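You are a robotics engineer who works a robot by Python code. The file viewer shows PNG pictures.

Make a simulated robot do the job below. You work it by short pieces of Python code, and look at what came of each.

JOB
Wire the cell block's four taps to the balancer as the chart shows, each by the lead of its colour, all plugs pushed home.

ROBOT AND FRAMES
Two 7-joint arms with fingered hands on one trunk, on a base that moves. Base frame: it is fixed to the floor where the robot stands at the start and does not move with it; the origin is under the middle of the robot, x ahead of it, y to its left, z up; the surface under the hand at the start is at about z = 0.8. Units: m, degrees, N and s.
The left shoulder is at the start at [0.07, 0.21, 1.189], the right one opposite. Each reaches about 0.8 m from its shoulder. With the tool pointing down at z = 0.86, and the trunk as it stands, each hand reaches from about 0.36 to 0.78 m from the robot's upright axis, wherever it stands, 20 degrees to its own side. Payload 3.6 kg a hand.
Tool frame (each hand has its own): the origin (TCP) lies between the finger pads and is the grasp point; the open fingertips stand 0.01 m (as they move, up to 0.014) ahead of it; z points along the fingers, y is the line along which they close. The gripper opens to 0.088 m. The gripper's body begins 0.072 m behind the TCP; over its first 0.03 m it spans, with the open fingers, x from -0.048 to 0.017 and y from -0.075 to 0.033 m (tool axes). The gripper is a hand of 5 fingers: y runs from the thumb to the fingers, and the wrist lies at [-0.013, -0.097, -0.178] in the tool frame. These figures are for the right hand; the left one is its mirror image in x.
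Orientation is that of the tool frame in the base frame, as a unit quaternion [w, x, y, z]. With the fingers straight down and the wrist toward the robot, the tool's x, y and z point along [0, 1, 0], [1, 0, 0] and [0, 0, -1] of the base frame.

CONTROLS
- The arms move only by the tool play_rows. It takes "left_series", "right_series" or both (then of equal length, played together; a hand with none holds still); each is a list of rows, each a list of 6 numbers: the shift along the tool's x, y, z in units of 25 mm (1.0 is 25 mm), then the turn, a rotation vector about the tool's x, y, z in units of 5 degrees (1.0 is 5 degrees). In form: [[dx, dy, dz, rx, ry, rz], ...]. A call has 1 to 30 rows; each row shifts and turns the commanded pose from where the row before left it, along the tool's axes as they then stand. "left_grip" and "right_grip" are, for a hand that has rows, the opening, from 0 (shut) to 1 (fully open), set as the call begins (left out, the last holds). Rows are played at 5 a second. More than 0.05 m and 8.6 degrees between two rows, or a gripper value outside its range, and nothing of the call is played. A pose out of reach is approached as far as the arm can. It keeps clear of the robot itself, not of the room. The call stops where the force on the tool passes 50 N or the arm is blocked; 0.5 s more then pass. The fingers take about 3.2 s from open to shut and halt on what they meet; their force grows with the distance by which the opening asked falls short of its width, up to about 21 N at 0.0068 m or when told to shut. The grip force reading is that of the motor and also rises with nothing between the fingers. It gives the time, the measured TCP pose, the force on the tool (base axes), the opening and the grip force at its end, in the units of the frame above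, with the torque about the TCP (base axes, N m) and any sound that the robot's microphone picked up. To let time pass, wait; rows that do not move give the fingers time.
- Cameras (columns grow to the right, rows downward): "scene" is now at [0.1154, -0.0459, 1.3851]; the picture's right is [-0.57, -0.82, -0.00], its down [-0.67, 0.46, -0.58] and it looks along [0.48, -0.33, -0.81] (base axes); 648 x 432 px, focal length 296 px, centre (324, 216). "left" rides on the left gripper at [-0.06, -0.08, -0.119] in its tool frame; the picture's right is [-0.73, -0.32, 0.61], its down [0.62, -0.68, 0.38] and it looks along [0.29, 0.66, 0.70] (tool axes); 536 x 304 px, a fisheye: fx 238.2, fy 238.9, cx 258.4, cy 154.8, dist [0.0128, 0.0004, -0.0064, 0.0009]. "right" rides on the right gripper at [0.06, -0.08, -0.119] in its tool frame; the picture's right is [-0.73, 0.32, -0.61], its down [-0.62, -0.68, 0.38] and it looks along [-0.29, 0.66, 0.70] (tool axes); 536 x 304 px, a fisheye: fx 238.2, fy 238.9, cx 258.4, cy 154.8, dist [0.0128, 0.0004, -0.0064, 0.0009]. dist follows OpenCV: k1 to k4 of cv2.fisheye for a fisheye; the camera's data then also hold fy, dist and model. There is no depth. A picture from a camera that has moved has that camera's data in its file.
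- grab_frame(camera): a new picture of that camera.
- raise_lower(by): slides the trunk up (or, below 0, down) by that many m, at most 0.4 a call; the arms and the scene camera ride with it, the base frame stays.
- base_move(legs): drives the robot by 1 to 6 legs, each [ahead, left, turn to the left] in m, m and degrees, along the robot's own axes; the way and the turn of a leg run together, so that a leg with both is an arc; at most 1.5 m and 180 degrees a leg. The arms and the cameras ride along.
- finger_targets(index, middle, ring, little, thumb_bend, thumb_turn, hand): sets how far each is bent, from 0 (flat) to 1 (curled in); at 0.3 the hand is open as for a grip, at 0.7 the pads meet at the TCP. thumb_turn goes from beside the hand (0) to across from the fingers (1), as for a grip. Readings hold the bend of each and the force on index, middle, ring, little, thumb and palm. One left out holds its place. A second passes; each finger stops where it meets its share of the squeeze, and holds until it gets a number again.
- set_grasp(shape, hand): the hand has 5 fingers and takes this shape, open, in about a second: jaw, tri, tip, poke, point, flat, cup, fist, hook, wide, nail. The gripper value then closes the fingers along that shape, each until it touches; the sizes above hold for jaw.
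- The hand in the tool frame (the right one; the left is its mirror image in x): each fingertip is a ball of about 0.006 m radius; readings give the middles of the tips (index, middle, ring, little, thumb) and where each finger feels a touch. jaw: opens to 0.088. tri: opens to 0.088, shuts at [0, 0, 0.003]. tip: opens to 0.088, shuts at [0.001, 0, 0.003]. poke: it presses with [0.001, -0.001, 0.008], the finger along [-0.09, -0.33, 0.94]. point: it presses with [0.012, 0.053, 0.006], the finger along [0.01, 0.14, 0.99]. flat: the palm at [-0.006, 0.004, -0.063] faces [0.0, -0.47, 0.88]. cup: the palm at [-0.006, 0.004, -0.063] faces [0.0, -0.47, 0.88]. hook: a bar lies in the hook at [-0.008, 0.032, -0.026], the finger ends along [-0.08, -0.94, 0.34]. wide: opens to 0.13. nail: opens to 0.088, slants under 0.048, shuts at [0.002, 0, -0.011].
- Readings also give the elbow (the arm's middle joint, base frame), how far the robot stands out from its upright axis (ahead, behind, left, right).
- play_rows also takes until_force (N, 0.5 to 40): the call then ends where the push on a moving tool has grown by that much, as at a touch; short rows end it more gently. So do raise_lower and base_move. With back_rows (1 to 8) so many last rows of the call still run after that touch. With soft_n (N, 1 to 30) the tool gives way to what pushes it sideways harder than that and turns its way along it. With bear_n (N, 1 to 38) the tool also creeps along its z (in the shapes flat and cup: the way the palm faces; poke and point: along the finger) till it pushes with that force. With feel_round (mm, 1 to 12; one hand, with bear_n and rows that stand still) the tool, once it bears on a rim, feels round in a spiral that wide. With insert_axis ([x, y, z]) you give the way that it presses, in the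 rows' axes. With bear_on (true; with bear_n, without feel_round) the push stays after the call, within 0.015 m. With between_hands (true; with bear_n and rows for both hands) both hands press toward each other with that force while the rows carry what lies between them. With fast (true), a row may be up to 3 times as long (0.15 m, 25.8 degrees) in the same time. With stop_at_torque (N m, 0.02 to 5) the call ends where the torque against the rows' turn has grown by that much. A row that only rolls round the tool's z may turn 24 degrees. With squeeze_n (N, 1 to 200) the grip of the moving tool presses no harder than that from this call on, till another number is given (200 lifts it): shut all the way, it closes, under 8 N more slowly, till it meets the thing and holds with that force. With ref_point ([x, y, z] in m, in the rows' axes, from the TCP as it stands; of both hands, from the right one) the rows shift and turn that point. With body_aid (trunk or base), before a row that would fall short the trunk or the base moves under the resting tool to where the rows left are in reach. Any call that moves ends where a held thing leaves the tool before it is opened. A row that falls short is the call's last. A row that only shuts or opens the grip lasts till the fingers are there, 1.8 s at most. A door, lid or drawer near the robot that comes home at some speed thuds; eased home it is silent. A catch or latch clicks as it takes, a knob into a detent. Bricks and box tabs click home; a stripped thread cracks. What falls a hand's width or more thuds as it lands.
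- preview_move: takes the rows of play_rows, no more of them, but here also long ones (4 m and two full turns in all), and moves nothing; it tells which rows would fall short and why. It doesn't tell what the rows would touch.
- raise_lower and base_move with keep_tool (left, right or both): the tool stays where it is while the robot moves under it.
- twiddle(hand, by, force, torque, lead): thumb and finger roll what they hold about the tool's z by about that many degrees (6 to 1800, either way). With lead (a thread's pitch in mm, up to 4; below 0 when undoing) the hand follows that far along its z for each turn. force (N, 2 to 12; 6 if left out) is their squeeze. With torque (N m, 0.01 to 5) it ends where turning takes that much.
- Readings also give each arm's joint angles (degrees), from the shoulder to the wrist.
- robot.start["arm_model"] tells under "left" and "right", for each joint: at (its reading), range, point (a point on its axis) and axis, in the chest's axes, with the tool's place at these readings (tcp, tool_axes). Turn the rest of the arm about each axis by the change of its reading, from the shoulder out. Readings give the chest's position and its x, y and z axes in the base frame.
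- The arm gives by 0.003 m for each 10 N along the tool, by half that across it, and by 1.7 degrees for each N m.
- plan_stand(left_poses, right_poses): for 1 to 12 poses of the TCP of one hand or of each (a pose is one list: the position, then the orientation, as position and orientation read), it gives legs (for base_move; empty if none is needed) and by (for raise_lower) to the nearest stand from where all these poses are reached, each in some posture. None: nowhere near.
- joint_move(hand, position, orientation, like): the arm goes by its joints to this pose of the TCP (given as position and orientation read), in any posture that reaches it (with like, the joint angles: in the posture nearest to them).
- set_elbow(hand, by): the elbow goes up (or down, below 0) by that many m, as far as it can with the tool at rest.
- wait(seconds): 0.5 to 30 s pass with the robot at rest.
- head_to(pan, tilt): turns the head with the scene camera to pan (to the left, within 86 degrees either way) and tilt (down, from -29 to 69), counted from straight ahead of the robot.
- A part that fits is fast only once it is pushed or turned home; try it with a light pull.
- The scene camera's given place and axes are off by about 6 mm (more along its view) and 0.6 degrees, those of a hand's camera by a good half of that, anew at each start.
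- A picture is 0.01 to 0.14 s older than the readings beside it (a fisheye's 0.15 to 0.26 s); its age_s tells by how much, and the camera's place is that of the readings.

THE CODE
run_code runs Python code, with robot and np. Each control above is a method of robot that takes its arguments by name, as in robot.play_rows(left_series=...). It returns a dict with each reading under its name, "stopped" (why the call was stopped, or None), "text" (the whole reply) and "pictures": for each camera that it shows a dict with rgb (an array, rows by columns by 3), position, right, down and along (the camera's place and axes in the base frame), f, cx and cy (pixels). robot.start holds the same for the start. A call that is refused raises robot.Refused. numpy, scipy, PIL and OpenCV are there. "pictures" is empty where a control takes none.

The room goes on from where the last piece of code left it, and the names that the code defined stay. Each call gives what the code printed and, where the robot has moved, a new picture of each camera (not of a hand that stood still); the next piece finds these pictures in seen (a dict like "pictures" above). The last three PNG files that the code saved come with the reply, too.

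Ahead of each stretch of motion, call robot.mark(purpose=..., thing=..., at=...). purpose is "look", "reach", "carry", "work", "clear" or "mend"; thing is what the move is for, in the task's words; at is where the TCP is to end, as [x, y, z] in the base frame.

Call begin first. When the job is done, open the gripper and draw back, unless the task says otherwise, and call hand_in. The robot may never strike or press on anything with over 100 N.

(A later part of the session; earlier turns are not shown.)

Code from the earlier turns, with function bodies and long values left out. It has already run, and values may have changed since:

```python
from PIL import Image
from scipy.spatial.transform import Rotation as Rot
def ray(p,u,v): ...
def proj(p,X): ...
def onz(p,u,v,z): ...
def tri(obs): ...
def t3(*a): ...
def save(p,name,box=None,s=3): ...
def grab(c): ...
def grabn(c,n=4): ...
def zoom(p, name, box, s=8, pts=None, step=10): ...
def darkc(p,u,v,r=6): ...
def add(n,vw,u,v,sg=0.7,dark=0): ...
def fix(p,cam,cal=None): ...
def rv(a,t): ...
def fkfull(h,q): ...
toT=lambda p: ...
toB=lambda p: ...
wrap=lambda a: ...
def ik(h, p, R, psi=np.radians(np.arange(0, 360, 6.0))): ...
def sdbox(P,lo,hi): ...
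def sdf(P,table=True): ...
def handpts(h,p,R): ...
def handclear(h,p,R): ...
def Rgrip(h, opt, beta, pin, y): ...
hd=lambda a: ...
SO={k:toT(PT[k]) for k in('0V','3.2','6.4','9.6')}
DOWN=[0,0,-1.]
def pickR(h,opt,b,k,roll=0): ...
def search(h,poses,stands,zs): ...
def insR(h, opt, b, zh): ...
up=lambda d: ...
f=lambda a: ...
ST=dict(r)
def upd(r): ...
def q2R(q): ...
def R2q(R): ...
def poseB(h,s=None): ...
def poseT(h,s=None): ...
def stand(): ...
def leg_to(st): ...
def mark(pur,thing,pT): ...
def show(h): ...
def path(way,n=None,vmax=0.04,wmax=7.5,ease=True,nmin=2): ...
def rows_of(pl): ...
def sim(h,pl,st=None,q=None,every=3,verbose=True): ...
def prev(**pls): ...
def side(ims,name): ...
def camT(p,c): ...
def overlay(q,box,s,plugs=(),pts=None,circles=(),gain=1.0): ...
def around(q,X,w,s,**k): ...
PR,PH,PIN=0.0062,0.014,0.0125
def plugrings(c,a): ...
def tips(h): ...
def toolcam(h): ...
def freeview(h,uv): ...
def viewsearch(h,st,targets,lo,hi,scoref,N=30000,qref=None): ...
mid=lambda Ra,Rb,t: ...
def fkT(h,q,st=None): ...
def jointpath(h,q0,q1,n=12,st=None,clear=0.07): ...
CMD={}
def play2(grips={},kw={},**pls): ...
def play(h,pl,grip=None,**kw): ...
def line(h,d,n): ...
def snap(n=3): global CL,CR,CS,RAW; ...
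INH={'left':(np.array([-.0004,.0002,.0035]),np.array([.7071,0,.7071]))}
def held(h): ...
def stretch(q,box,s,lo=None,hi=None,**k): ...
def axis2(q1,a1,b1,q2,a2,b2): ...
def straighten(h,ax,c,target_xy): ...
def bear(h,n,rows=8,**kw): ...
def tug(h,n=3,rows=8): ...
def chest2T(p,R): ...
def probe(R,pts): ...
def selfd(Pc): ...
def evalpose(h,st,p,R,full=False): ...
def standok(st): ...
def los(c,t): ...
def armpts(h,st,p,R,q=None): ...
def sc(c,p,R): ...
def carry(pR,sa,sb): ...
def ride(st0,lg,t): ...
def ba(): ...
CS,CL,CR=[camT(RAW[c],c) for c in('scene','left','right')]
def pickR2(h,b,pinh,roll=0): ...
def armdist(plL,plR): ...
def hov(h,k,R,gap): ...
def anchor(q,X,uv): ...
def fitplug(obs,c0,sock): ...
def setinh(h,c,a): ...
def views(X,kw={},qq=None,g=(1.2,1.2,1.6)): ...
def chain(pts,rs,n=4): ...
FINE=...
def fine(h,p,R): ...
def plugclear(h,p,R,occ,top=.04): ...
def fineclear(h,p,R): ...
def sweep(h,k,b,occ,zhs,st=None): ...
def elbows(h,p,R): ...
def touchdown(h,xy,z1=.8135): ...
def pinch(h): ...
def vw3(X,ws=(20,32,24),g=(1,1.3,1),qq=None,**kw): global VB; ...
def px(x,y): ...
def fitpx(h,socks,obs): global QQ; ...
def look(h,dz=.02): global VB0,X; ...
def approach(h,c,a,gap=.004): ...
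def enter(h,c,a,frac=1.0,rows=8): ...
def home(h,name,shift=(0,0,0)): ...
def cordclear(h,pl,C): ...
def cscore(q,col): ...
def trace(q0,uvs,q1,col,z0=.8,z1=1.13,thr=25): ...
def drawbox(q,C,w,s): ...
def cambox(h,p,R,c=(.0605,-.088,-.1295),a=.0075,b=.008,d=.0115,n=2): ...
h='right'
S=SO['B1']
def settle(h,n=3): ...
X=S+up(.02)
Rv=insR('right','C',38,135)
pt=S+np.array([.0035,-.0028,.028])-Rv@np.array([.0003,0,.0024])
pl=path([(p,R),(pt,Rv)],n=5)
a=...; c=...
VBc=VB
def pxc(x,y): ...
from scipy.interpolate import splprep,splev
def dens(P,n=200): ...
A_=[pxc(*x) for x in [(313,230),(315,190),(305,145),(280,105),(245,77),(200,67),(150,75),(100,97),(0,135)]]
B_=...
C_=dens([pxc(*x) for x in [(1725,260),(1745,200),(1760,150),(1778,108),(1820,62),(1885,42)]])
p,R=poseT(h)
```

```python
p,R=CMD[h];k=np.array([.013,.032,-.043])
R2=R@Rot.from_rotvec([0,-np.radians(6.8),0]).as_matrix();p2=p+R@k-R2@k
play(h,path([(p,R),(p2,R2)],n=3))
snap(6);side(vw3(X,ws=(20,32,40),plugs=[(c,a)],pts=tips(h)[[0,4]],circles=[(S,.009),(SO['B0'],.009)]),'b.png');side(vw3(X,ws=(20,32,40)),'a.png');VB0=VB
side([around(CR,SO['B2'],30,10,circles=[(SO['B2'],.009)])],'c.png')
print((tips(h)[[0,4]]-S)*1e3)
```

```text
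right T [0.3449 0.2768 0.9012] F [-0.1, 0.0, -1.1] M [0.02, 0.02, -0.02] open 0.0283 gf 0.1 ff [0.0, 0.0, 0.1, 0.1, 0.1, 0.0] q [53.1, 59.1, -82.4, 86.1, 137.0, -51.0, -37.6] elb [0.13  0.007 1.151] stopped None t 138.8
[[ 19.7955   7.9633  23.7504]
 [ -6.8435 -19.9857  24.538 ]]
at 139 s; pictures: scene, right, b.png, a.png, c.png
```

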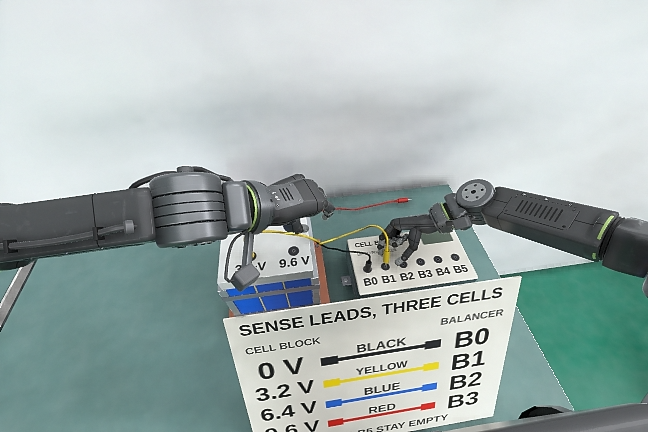

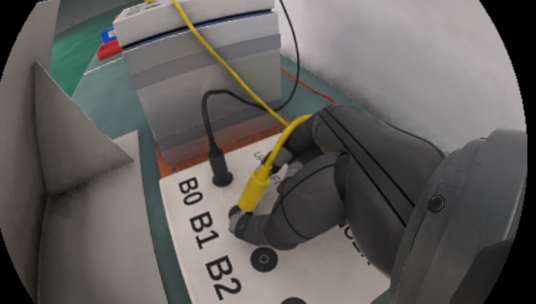

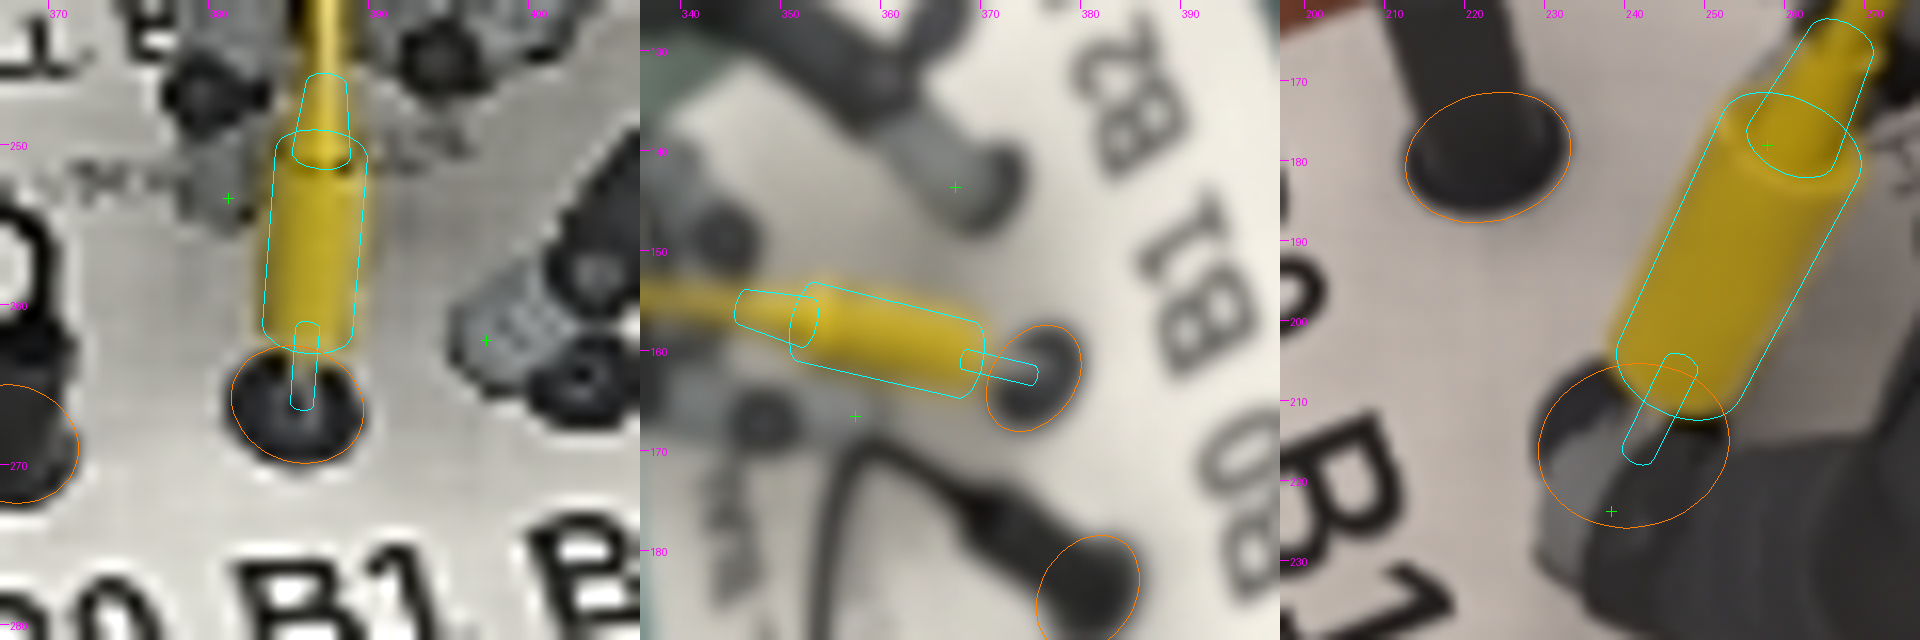

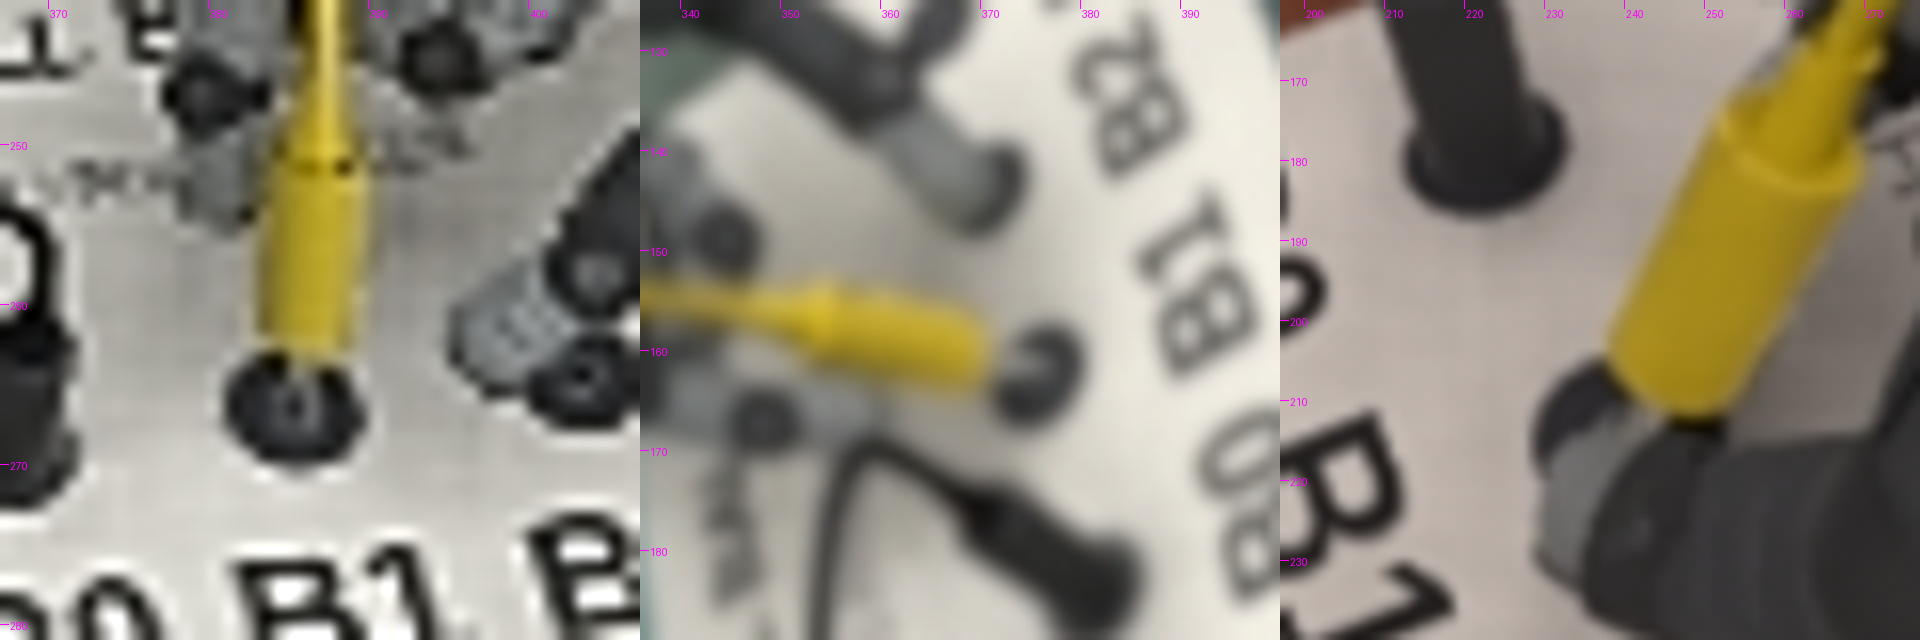

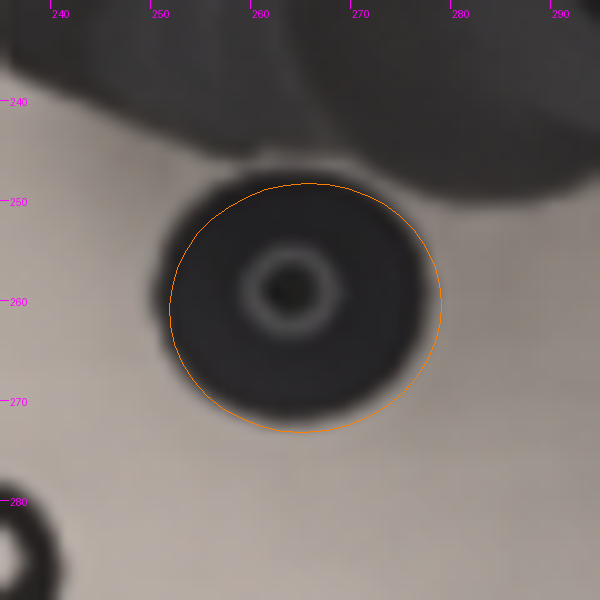

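```python
p,R=CMD[h]
pl=[(p,R)]+[(p+R@np.array([0,.001,-.001]),R)]*4
play(h,pl,grip=0.0);print(ST[h+'_fingertips'][0],ST[h+'_fingertips'][4],ST.get(h+'_touch'))
snap(6);side(vw3(X,ws=(20,32,40),plugs=[(c,a)],pts=tips(h)[[0,4]],circles=[(S,.009),(SO['B0'],.009)]),'b.png');side(vw3(X,ws=(20,32,40)),'a.png');VB0=VB
```

```text
right T [0.3461 0.2775 0.9026] F [-0.6, -0.1, 0.2] M [-0.01, 0.0, -0.02] open 0.0099 gf 15.8 ff [0.2, 0.4, 0.0, 0.1, 0.0, 0.0] q [53.3, 59.0, -82.3, 86.1, 137.0, -51.2, -37.4] elb [0.129 0.01  1.152] stopped None t 140.4
[0.0019, 0.0035, 0.0013] [0.0014, -0.004, -0.0003] [None, [-0.006, 0.007, -0.0229], None, None, None]
at 142 s; pictures: scene, right, b.png, a.png
```

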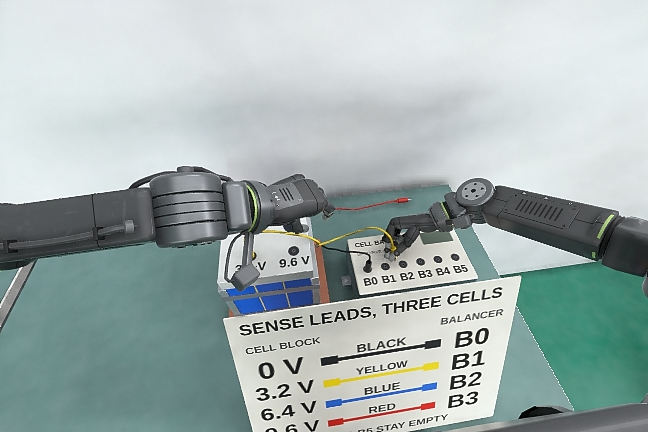

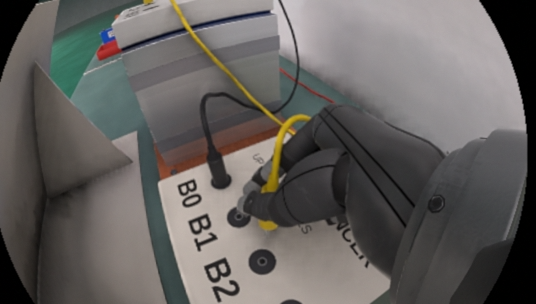

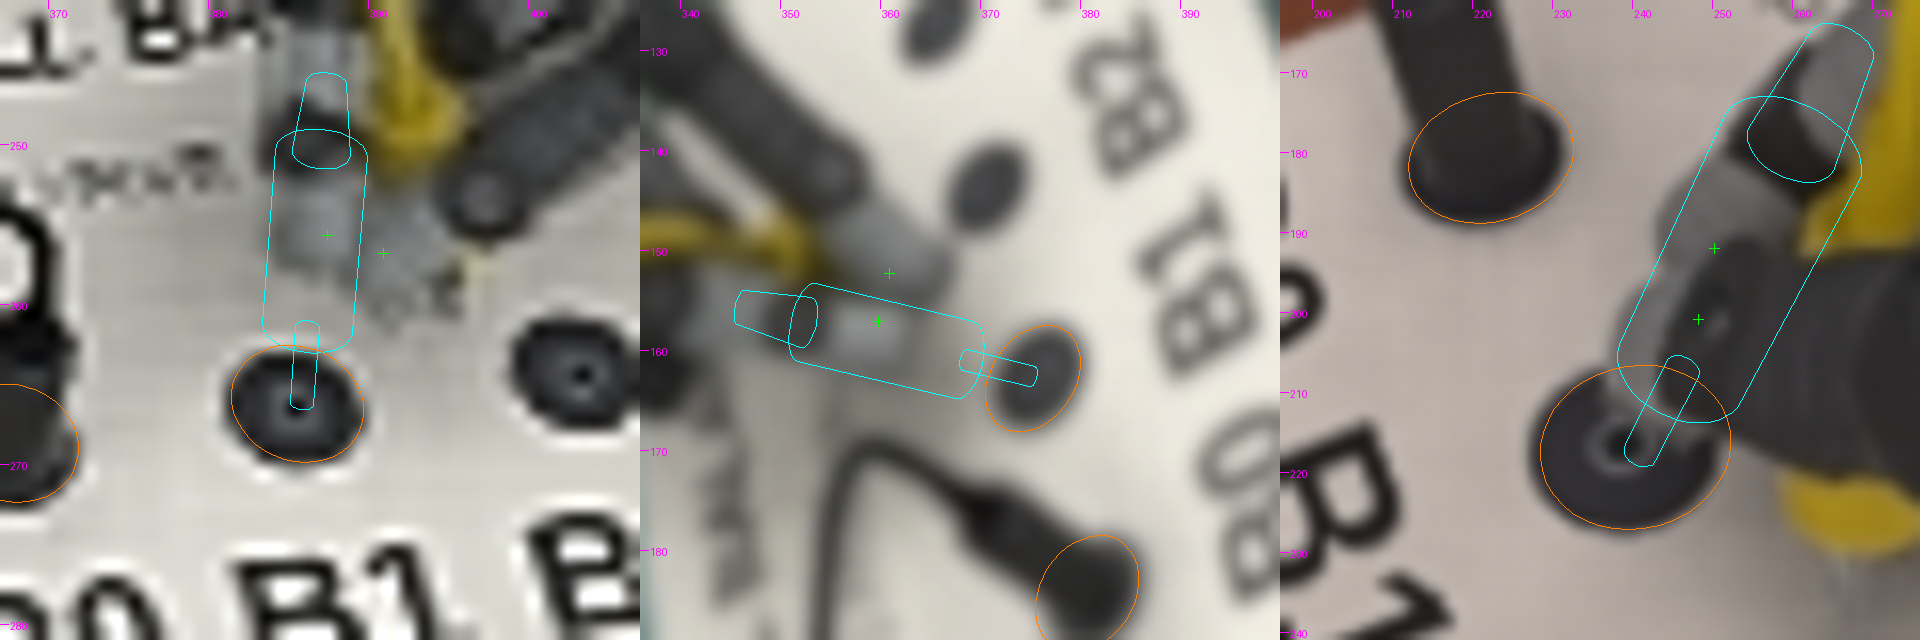

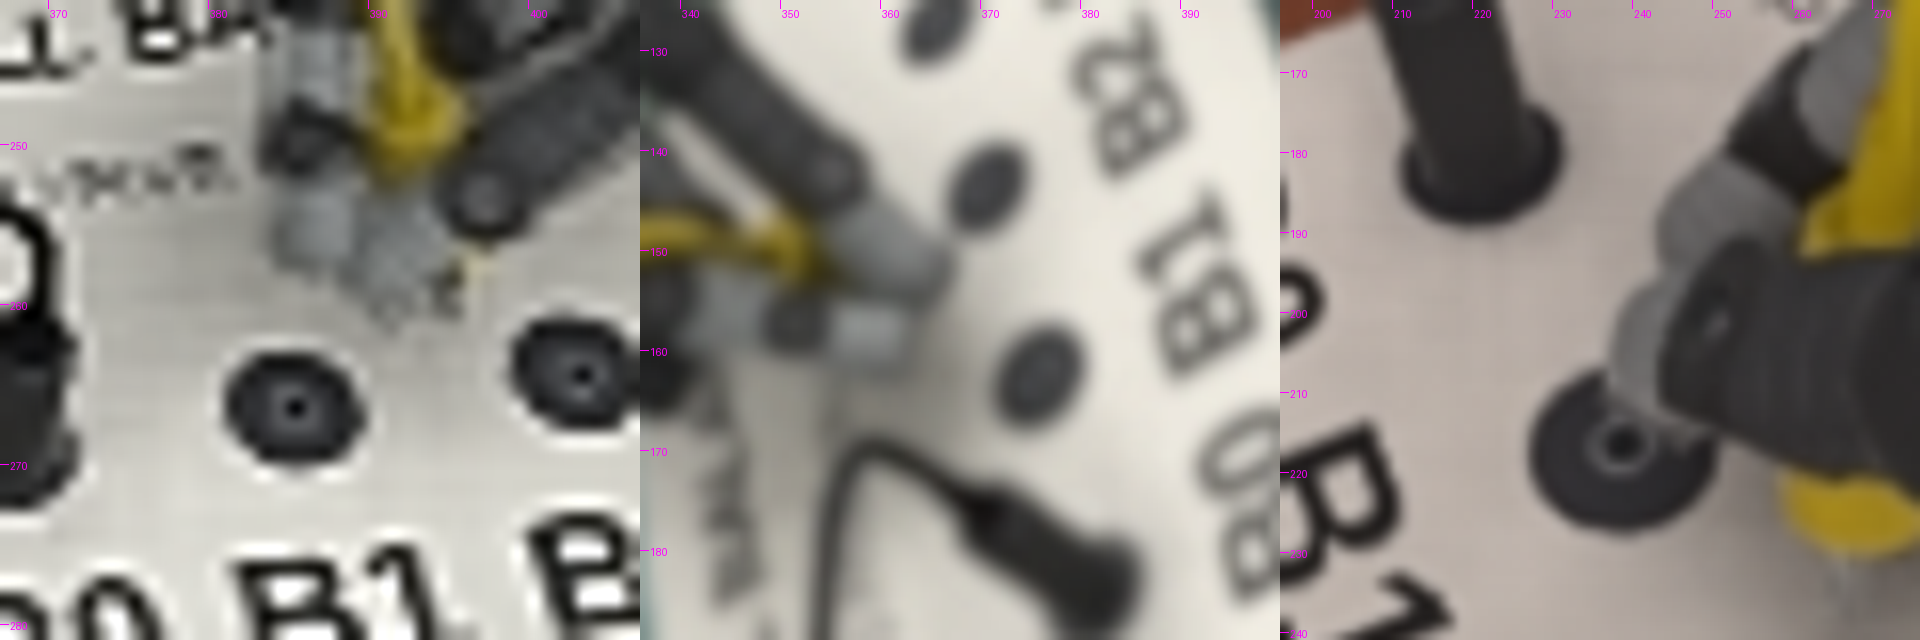

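```python
r=robot.grab_frame(camera='right');print(r['text'])
snap(6);X=S+np.array([.02,-.02,.02])
side(vw3(X,ws=(26,40,53)),'a.png');VB0=VB
Image.fromarray(CR['rgb']).resize((1608,912),Image.LANCZOS).save('b.png')
```

```text
taken
at 142 s; pictures: a.png, b.png
```

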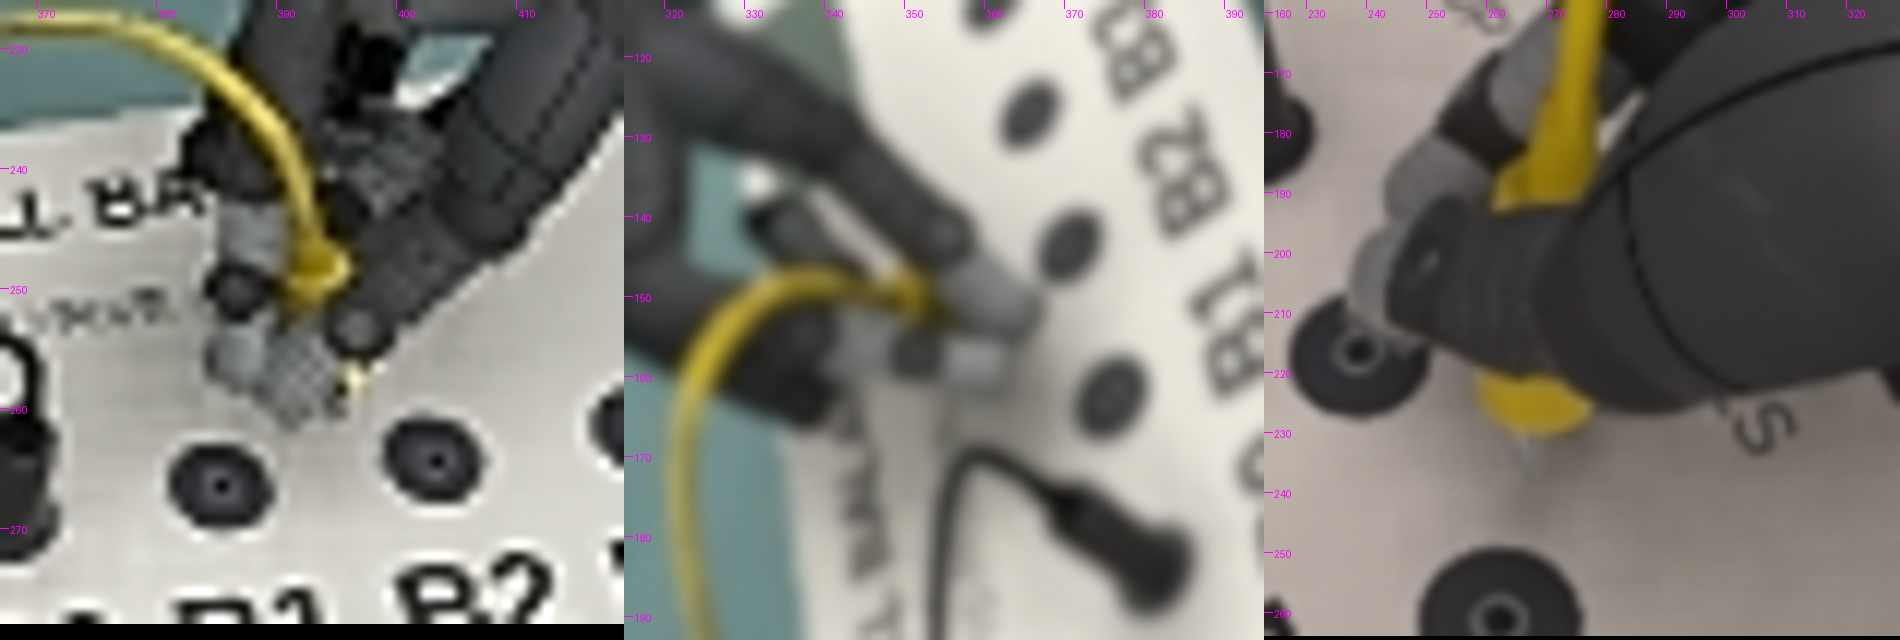

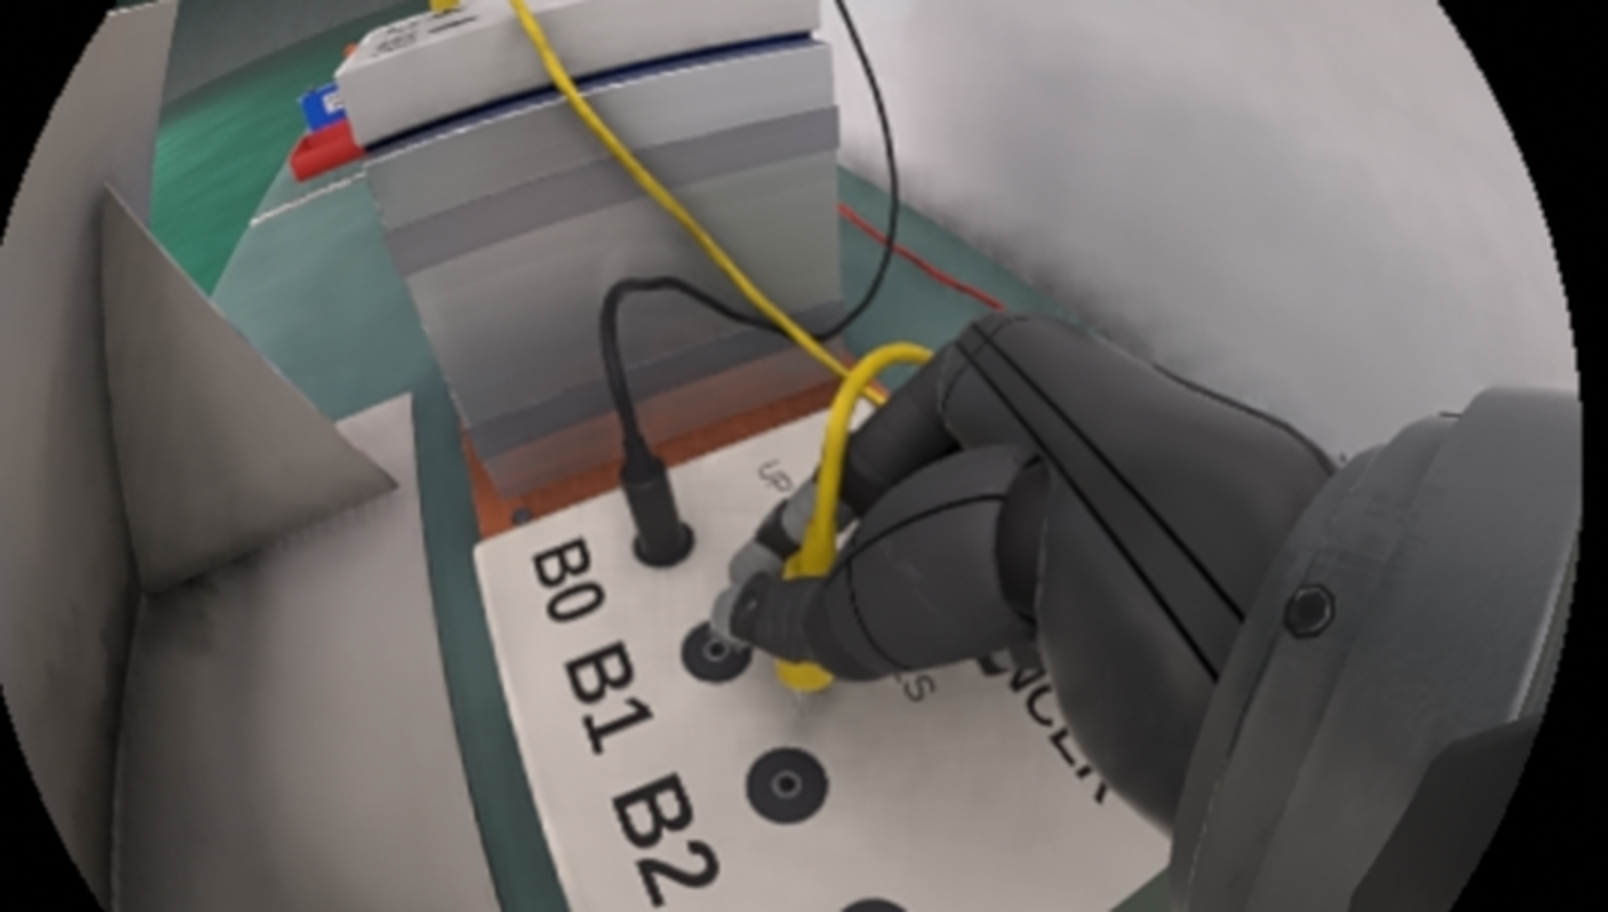

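```python
upd(robot.wait(seconds=0.5));show(h);print(ST[h+'_fingertips'],ST.get(h+'_touch'));print({k:v for k,v in ST.items() if k.startswith('right_') and 'bend' in k})
c,a=fitpx(h,[(221,487),(1110,397),(1360,352)],[(-PH,316,268,.4),(-PH,915,297,.5),(-PH,1553,195,.8),(PH,1535,392,.5),(PH+PIN,1523,480,1.)])
side(vw3(X,ws=(26,40,53),qq=QQ,plugs=[(c,a)],pts=tips(h)),'b.png')
print([k for k in ST])
```

```text
right T [0.3456 0.2775 0.903 ] F [-0.8, -1.1, 1.6] M [-0.03, 0.05, 0.01] open 0.0002 gf 20.7 ff [7.0, 0.0, 0.1, 0.1, 7.0, 0.0] q [53.4, 59.1, -82.4, 86.1, 136.9, -51.2, -37.2] elb [0.131 0.009 1.151] stopped None t 142.0
[[0.0026, 0.0019, 0.0028], [-0.0069, -0.0034, -0.0462], [-0.0212, -0.0061, -0.0513], [-0.0301, -0.0077, -0.0563], [0.0008, -0.0038, 0.0032]] [[0.0022, 0.006, -0.0179], None, None, None, [-0.0019, -0.0064, -0.0152]]
{'right_bend': [0.7, 0.98, 0.99, 0.99, 0.7, 1.0]}
res [-0.2 -0.3 -0.3  1.4 -0.  -0.4 -0.3 -0.6  0.4  0.7  0.  -0.7  0.2]
centre-sock mm [ 16.8 -19.2  25.4] axis [-0.216 -0.184 -0.959] tilt 16.5 tip-sock mm [ 11.  -24.1  -0. ] sd [0.9 1.5]
(array([-0.0109, -0.0032, -0.0085]), array([-0.6647, -0.2825,  0.6917]))
['stopped', 'text', 'time_s', 'left_position', 'left_orientation', 'left_contact_force', 'left_moment', 'left_opening', 'left_grip_force', 'left_shape', 'left_bend', 'left_finger forces', 'left_fingertips', 'left_joint angles', 'left_elbow', 'right_position', 'right_orientation', 'right_contact_force', 'right_moment', 'right_opening', 'right_grip_force', 'right_shape', 'right_bend', 'right_finger forces', 'right_fingertips', 'right_joint angles', 'right_elbow', 'trunk travel left (down, up)', 'robot x, y, heading', 'stands out', 'chest position', 'chest axes', 'head pan, tilt', 'pictures', "left joints allow a turn about the tool's z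 of", 'left_touch', 'stopped in row 6 (left hand)', 'left_mean force', 'right_mean force', "right joints allow a turn about the tool's z of", 'stopped in row 8 (left hand)', 'heard', 'right_touch', 'stopped in row 7 (right hand)', 'stopped in row 5 (left hand)', 'taken', 'stopped in row 9 (right hand)']
at 142 s; pictures: scene, b.png
```

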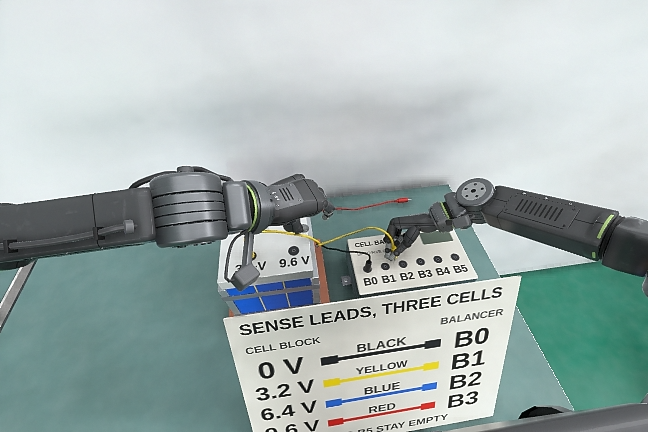

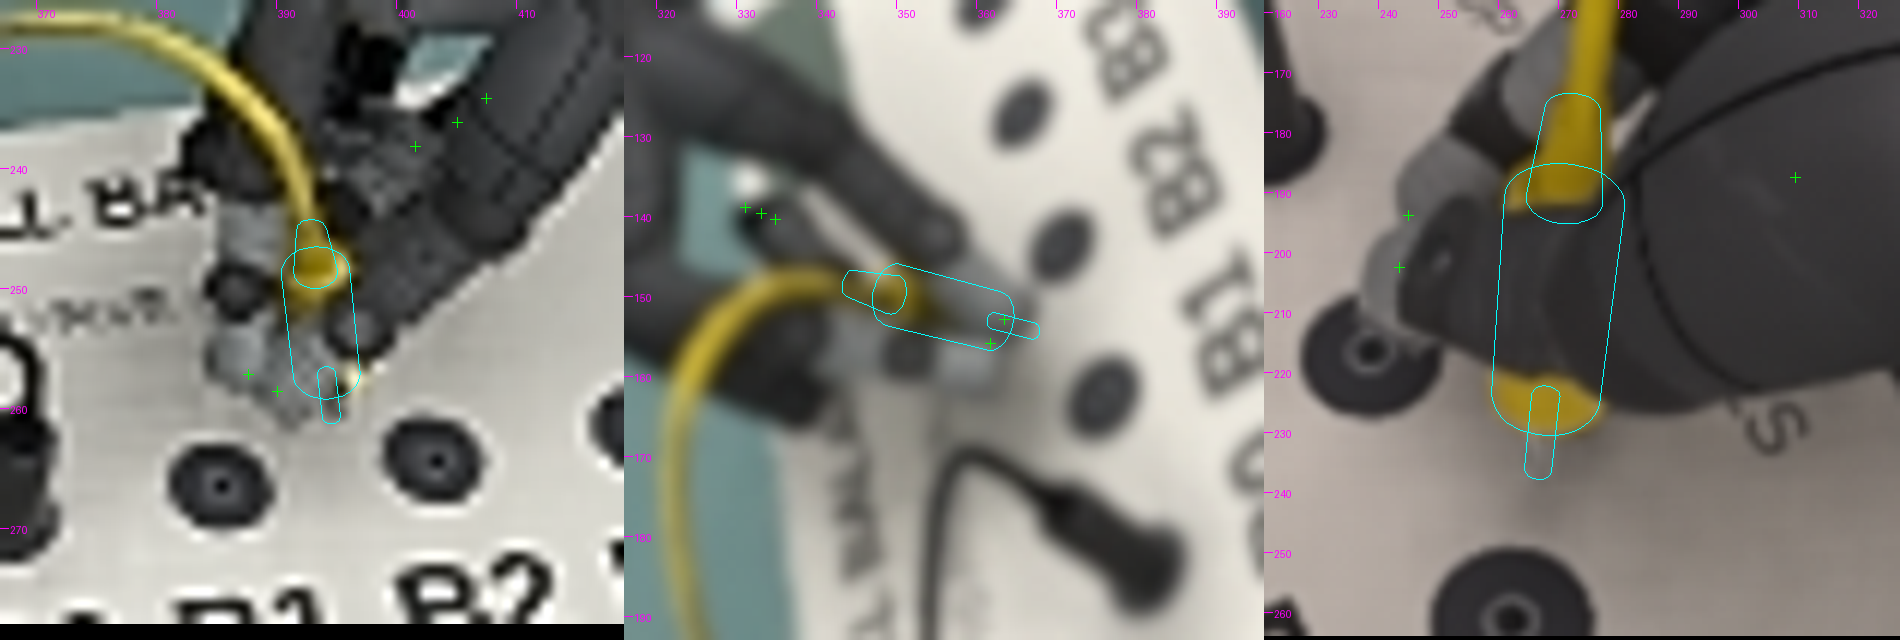

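```python
CMD[h]=(poseT(h)[0],CMD[h][1]);setinh(h,c,a);print(INH[h])
p,R=CMD[h]
w=np.cross(a,DOWN);Rc=Rot.from_rotvec(w/np.linalg.norm(w)*np.arcsin(np.linalg.norm(w))).as_matrix()
for dz in (-10,0,10):
    R1=Rot.from_rotvec([0,0,np.radians(dz)]).as_matrix()@Rc@R
    p1=hov(h,'B1',R1,.005)
    pl=path([(p,R),(p+up(.007),R),(p1+up(.003),mid(R,R1,.85)),(p1,R1)],n=9)
    print(dz);q=sim(h,pl,every=9);sim(h,[(p1-up(.018),R1)],q=q)
    print(fineclear(h,p1-up(.0175),R1),plugclear(h,p1-up(.0175),R1,['B0']),plugclear(h,p1,R1,['B0'],.075),armdist([CMD['left']]*len(pl),pl))
```

```text
(array([-0.0118, -0.0032, -0.0087]), array([-0.6647, -0.2825,  0.6917]))
-10
0 [0.346 0.277 0.903] [ 53.  59. -82.  85. 137. -52. -37.] elb [ 0.12 -0.    1.15] arm 0.059 self 0.148 hand 0.012 jm 27 dq 1
9 [0.331 0.298 0.91 ] [ 36.  65. -70.  98. 151. -34. -58.] elb [ 0.07 -0.02  1.14] arm 0.038 self 0.156 hand 0.024 jm 13 dq 2
0 [0.331 0.298 0.892] [ 34.  63. -70.  95. 152. -35. -61.] elb [ 0.07 -0.02  1.13] arm 0.040 self 0.154 hand 0.006 jm 12 dq 3
0.002495635169917804 0.005043573786225459 0.009043573786225459 0.167
0
0 [0.346 0.277 0.903] [ 53.  59. -82.  85. 137. -52. -37.] elb [ 0.12 -0.    1.15] arm 0.059 self 0.148 hand 0.012 jm 27 dq 1
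9 [0.328 0.296 0.91 ] [ 43.  62. -75.  91. 150. -46. -60.] elb [ 0.09 -0.01  1.14] arm 0.048 self 0.152 hand 0.024 jm 14 dq 1
0 [0.328 0.296 0.892] [ 41.  60. -75.  88. 151. -46. -62.] elb [ 0.09 -0.01  1.13] arm 0.050 self 0.149 hand 0.006 jm 13 dq 3
0.002495635169917804 0.0035239875739160095 0.0075239875739160095 0.166
10
0 [0.346 0.277 0.903] [ 53.  59. -82.  85. 137. -52. -37.] elb [ 0.12 -0.    1.15] arm 0.059 self 0.148 hand 0.012 jm 27 dq 1
9 [0.326 0.295 0.91 ] [ 49.  58. -80.  84. 149. -57. -62.] elb [ 0.12 -0.    1.14] arm 0.051 self 0.146 hand 0.024 jm 15 dq 1
0 [0.326 0.295 0.892] [ 47.  56. -80.  81. 149. -57. -64.] elb [0.12 0.   1.13] arm 0.049 self 0.143 hand 0.006 jm 15 dq 3
0.002495635169917804 0.0028093060414893043 0.006809306041489304 0.164
at 142 s; pictures: none, as the robot has not moved
```

```python
R1=Rc@R;p1=hov(h,'B1',R1,.005)
pl=path([(p,R),(p+up(.007),R),(p1+up(.003),mid(R,R1,.85)),(p1,R1)],n=9)
mark('mend','yellow plug back to B1',p1)
play(h,pl);print(ST.get(h+'_touch'))
def look(h,dz=.02):
    global VB0,X
    snap(6);X=S+up(dz);print(ST[h+'_fingertips'][0],ST[h+'_fingertips'][4])
    ws=(20,32,40) if h=='right' else (20,40,32)
    side(vw3(X,ws=ws,plugs=[held(h)],circles=[(SO[k],.009) for k in SO if np.linalg.norm(SO[k]-S)<.05]),'b.png');side(vw3(X,ws=ws),'a.png');VB0=VB
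look(h)
```

```text
right T [0.3283 0.2947 0.9089] F [0.0, 0.2, 0.3] M [0.03, 0.04, -0.01] open 0.0002 gf 14.8 ff [15.0, 14.1, 0.1, 0.0, 18.0, 0.0] q [39.5, 61.6, -71.1, 91.5, 147.4, -46.2, -58.2] elb [ 0.096 -0.002  1.132] stopped None t 144.3
[[0.0006, 0.0009, -0.0188], [-0.0077, 0.006, -0.0261], None, None, [-0.0031, -0.002, -0.017]]
[0.0039, -0.0086, -0.0022] [-0.0043, 0.002, 0.0022]
at 144 s; pictures: scene, right, b.png, a.png
```

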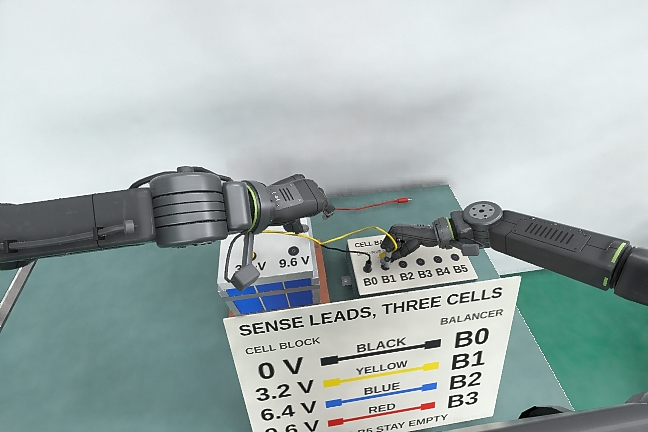

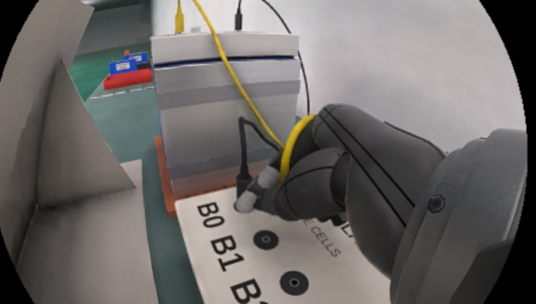

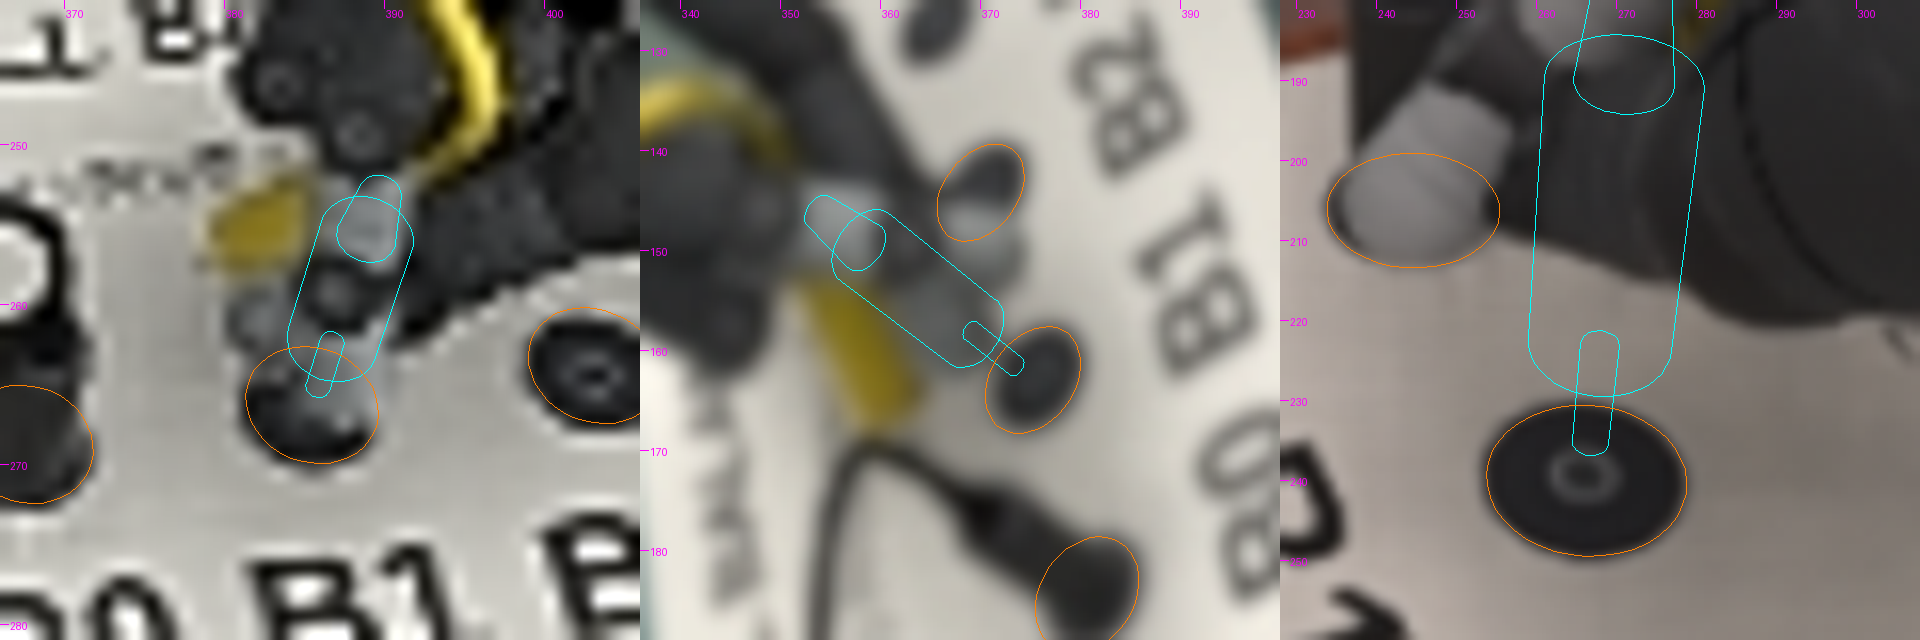

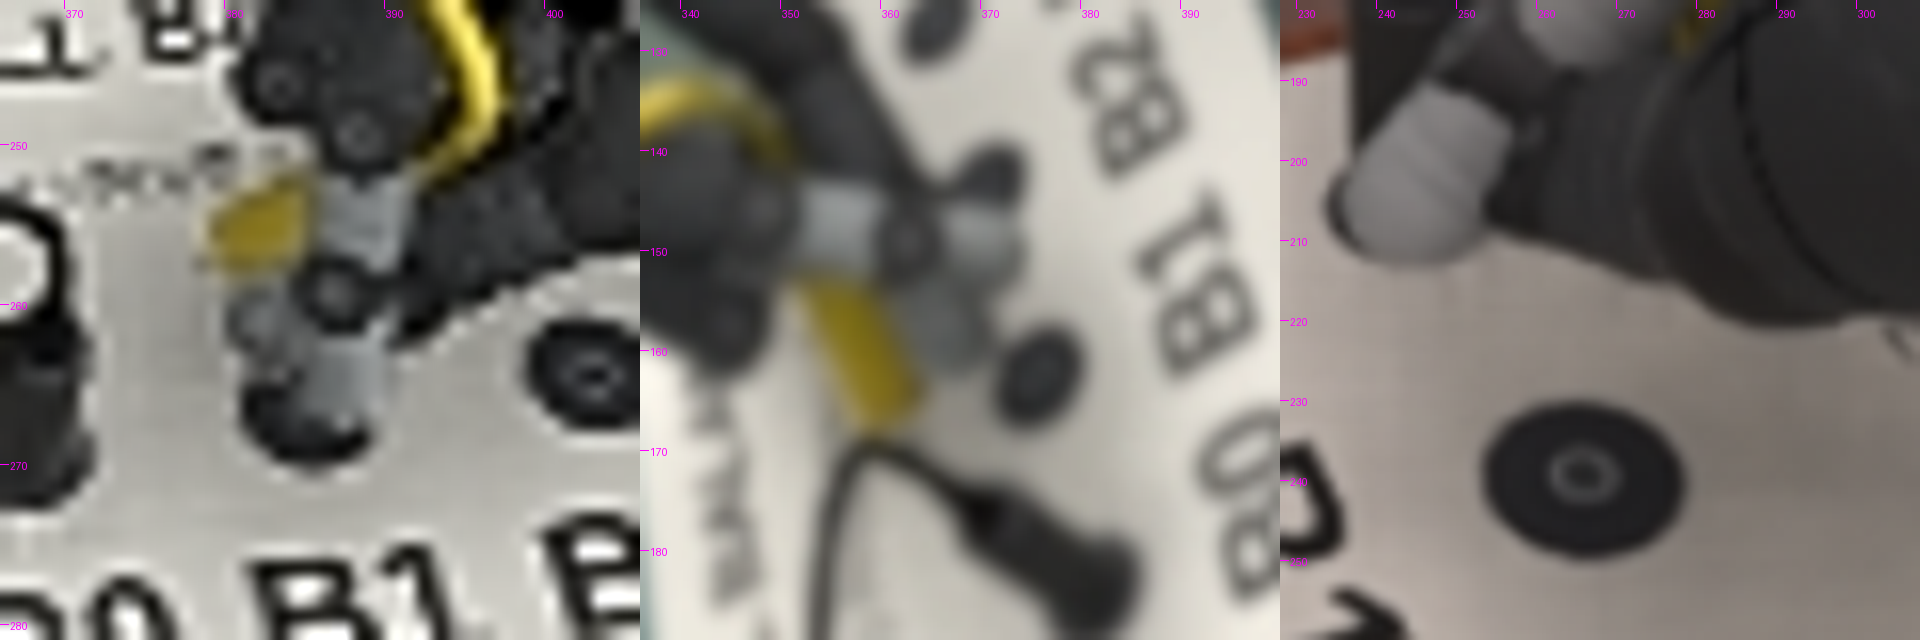

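```python
c,a=fitpx(h,[(309,413),(1038,377),(1585,474)],[(PH,245,235,.4),(None,300,212,.5),(None,440,168,.6),(PH,882,400,.4),(None,832,295,.4),(None,775,160,.8),(None,1690,35,2.)])
side(vw3(X,ws=(20,32,40),qq=QQ,plugs=[(c,a)],pts=tips(h)),'b.png')
p,R=CMD[h]
w=np.cross(a,DOWN);Rc=Rot.from_rotvec(w/np.linalg.norm(w)*np.arccos(-a[2])).as_matrix()
for dz in range(-90,91,15):
    R1=Rot.from_rotvec([0,0,np.radians(dz)]).as_matrix()@Rc@R
    p1=hov(h,'B1',R1,-.0125);e=evalpose(h,stand(),p1,R1)
    print(dz,R1[:,2].round(2),'hand %.3f plug %.3f arm %.3f'%(fineclear(h,p1,R1),plugclear(h,p1,R1,['B0']),e[0]),None if e[1] is None else e[1].round(0),(p1+R1@np.array([-.013,-.097,-.178])).round(3))
```

```text
res [-0.4 -0.4 -0.2 -1.4 -0.2  0.2  1.2  0.6  0.5  0.5  0.2  0.4]
centre-sock mm [ 9.7  4.6 39.5] axis [ 0.293  0.401 -0.868] tilt 29.8 tip-sock mm [17.4 15.3 16.5] sd [3.2 5.2]
(array([-0.011 ,  0.0087, -0.0147]), array([-0.619 ,  0.2263,  0.7521]))
-90 [ 0.32  0.57 -0.75] hand -0.028 plug -0.003 arm -0.030 [-15.   0.  -1. 127.   3. -70.  63.] [0.21  0.262 1.035]
-75 [ 0.16  0.64 -0.75] hand -0.020 plug 0.003 arm -0.033 [  88.   56. -139.  125.   -3.  -46.  169.] [0.22  0.23  1.035]
-60 [-0.01  0.66 -0.75] hand -0.004 plug 0.011 arm -0.020 [  95.   56. -146.  122.   -9.  -30.  165.] [0.238 0.201 1.035]
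-45 [-0.18  0.63 -0.75] hand -0.001 plug 0.009 arm 0.002 [ 96. -22. 146. 116. -47. -80. -95.] [0.263 0.178 1.035]
-30 [-0.34  0.57 -0.75] hand -0.001 plug 0.008 arm 0.022 [  89.   61. -133.  110.  110.   -9.   22.] [0.293 0.163 1.035]
-15 [-0.47  0.46 -0.75] hand -0.001 plug 0.008 arm 0.044 [  88.   58. -131.  102.  141.  -22.  -18.] [0.326 0.156 1.035]
0 [-0.57  0.32 -0.75] hand -0.001 plug 0.006 arm 0.059 [  81.   56. -119.   95.  137.  -39.  -26.] [0.359 0.157 1.035]
15 [-0.64  0.16 -0.75] hand -0.001 plug 0.004 arm 0.070 [  81.   50. -118.   87.  139.  -51.  -37.] [0.391 0.167 1.035]
30 [-0.66 -0.01 -0.75] hand -0.001 plug 0.001 arm 0.060 [  85.   42. -126.   80.  144.  -60.  -50.] [0.42  0.185 1.035]
45 [-0.63 -0.18 -0.75] hand -0.001 plug -0.003 arm 0.040 [  87.   34. -132.   74.  147.  -68.  -62.] [0.443 0.21  1.035]
60 [-0.57 -0.34 -0.75] hand -0.001 plug -0.001 arm 0.022 [  89.   27. -137.   70.  148.  -74.  -73.] [0.458 0.24  1.035]
75 [-0.46 -0.47 -0.75] hand -0.001 plug 0.002 arm 0.010 [  91.   19. -143.   67.  147.  -78.  -83.] [0.465 0.273 1.035]
90 [-0.32 -0.57 -0.75] hand -0.001 plug -0.004 arm -1.000 None [0.464 0.306 1.035]
at 144 s; pictures: b.png
```

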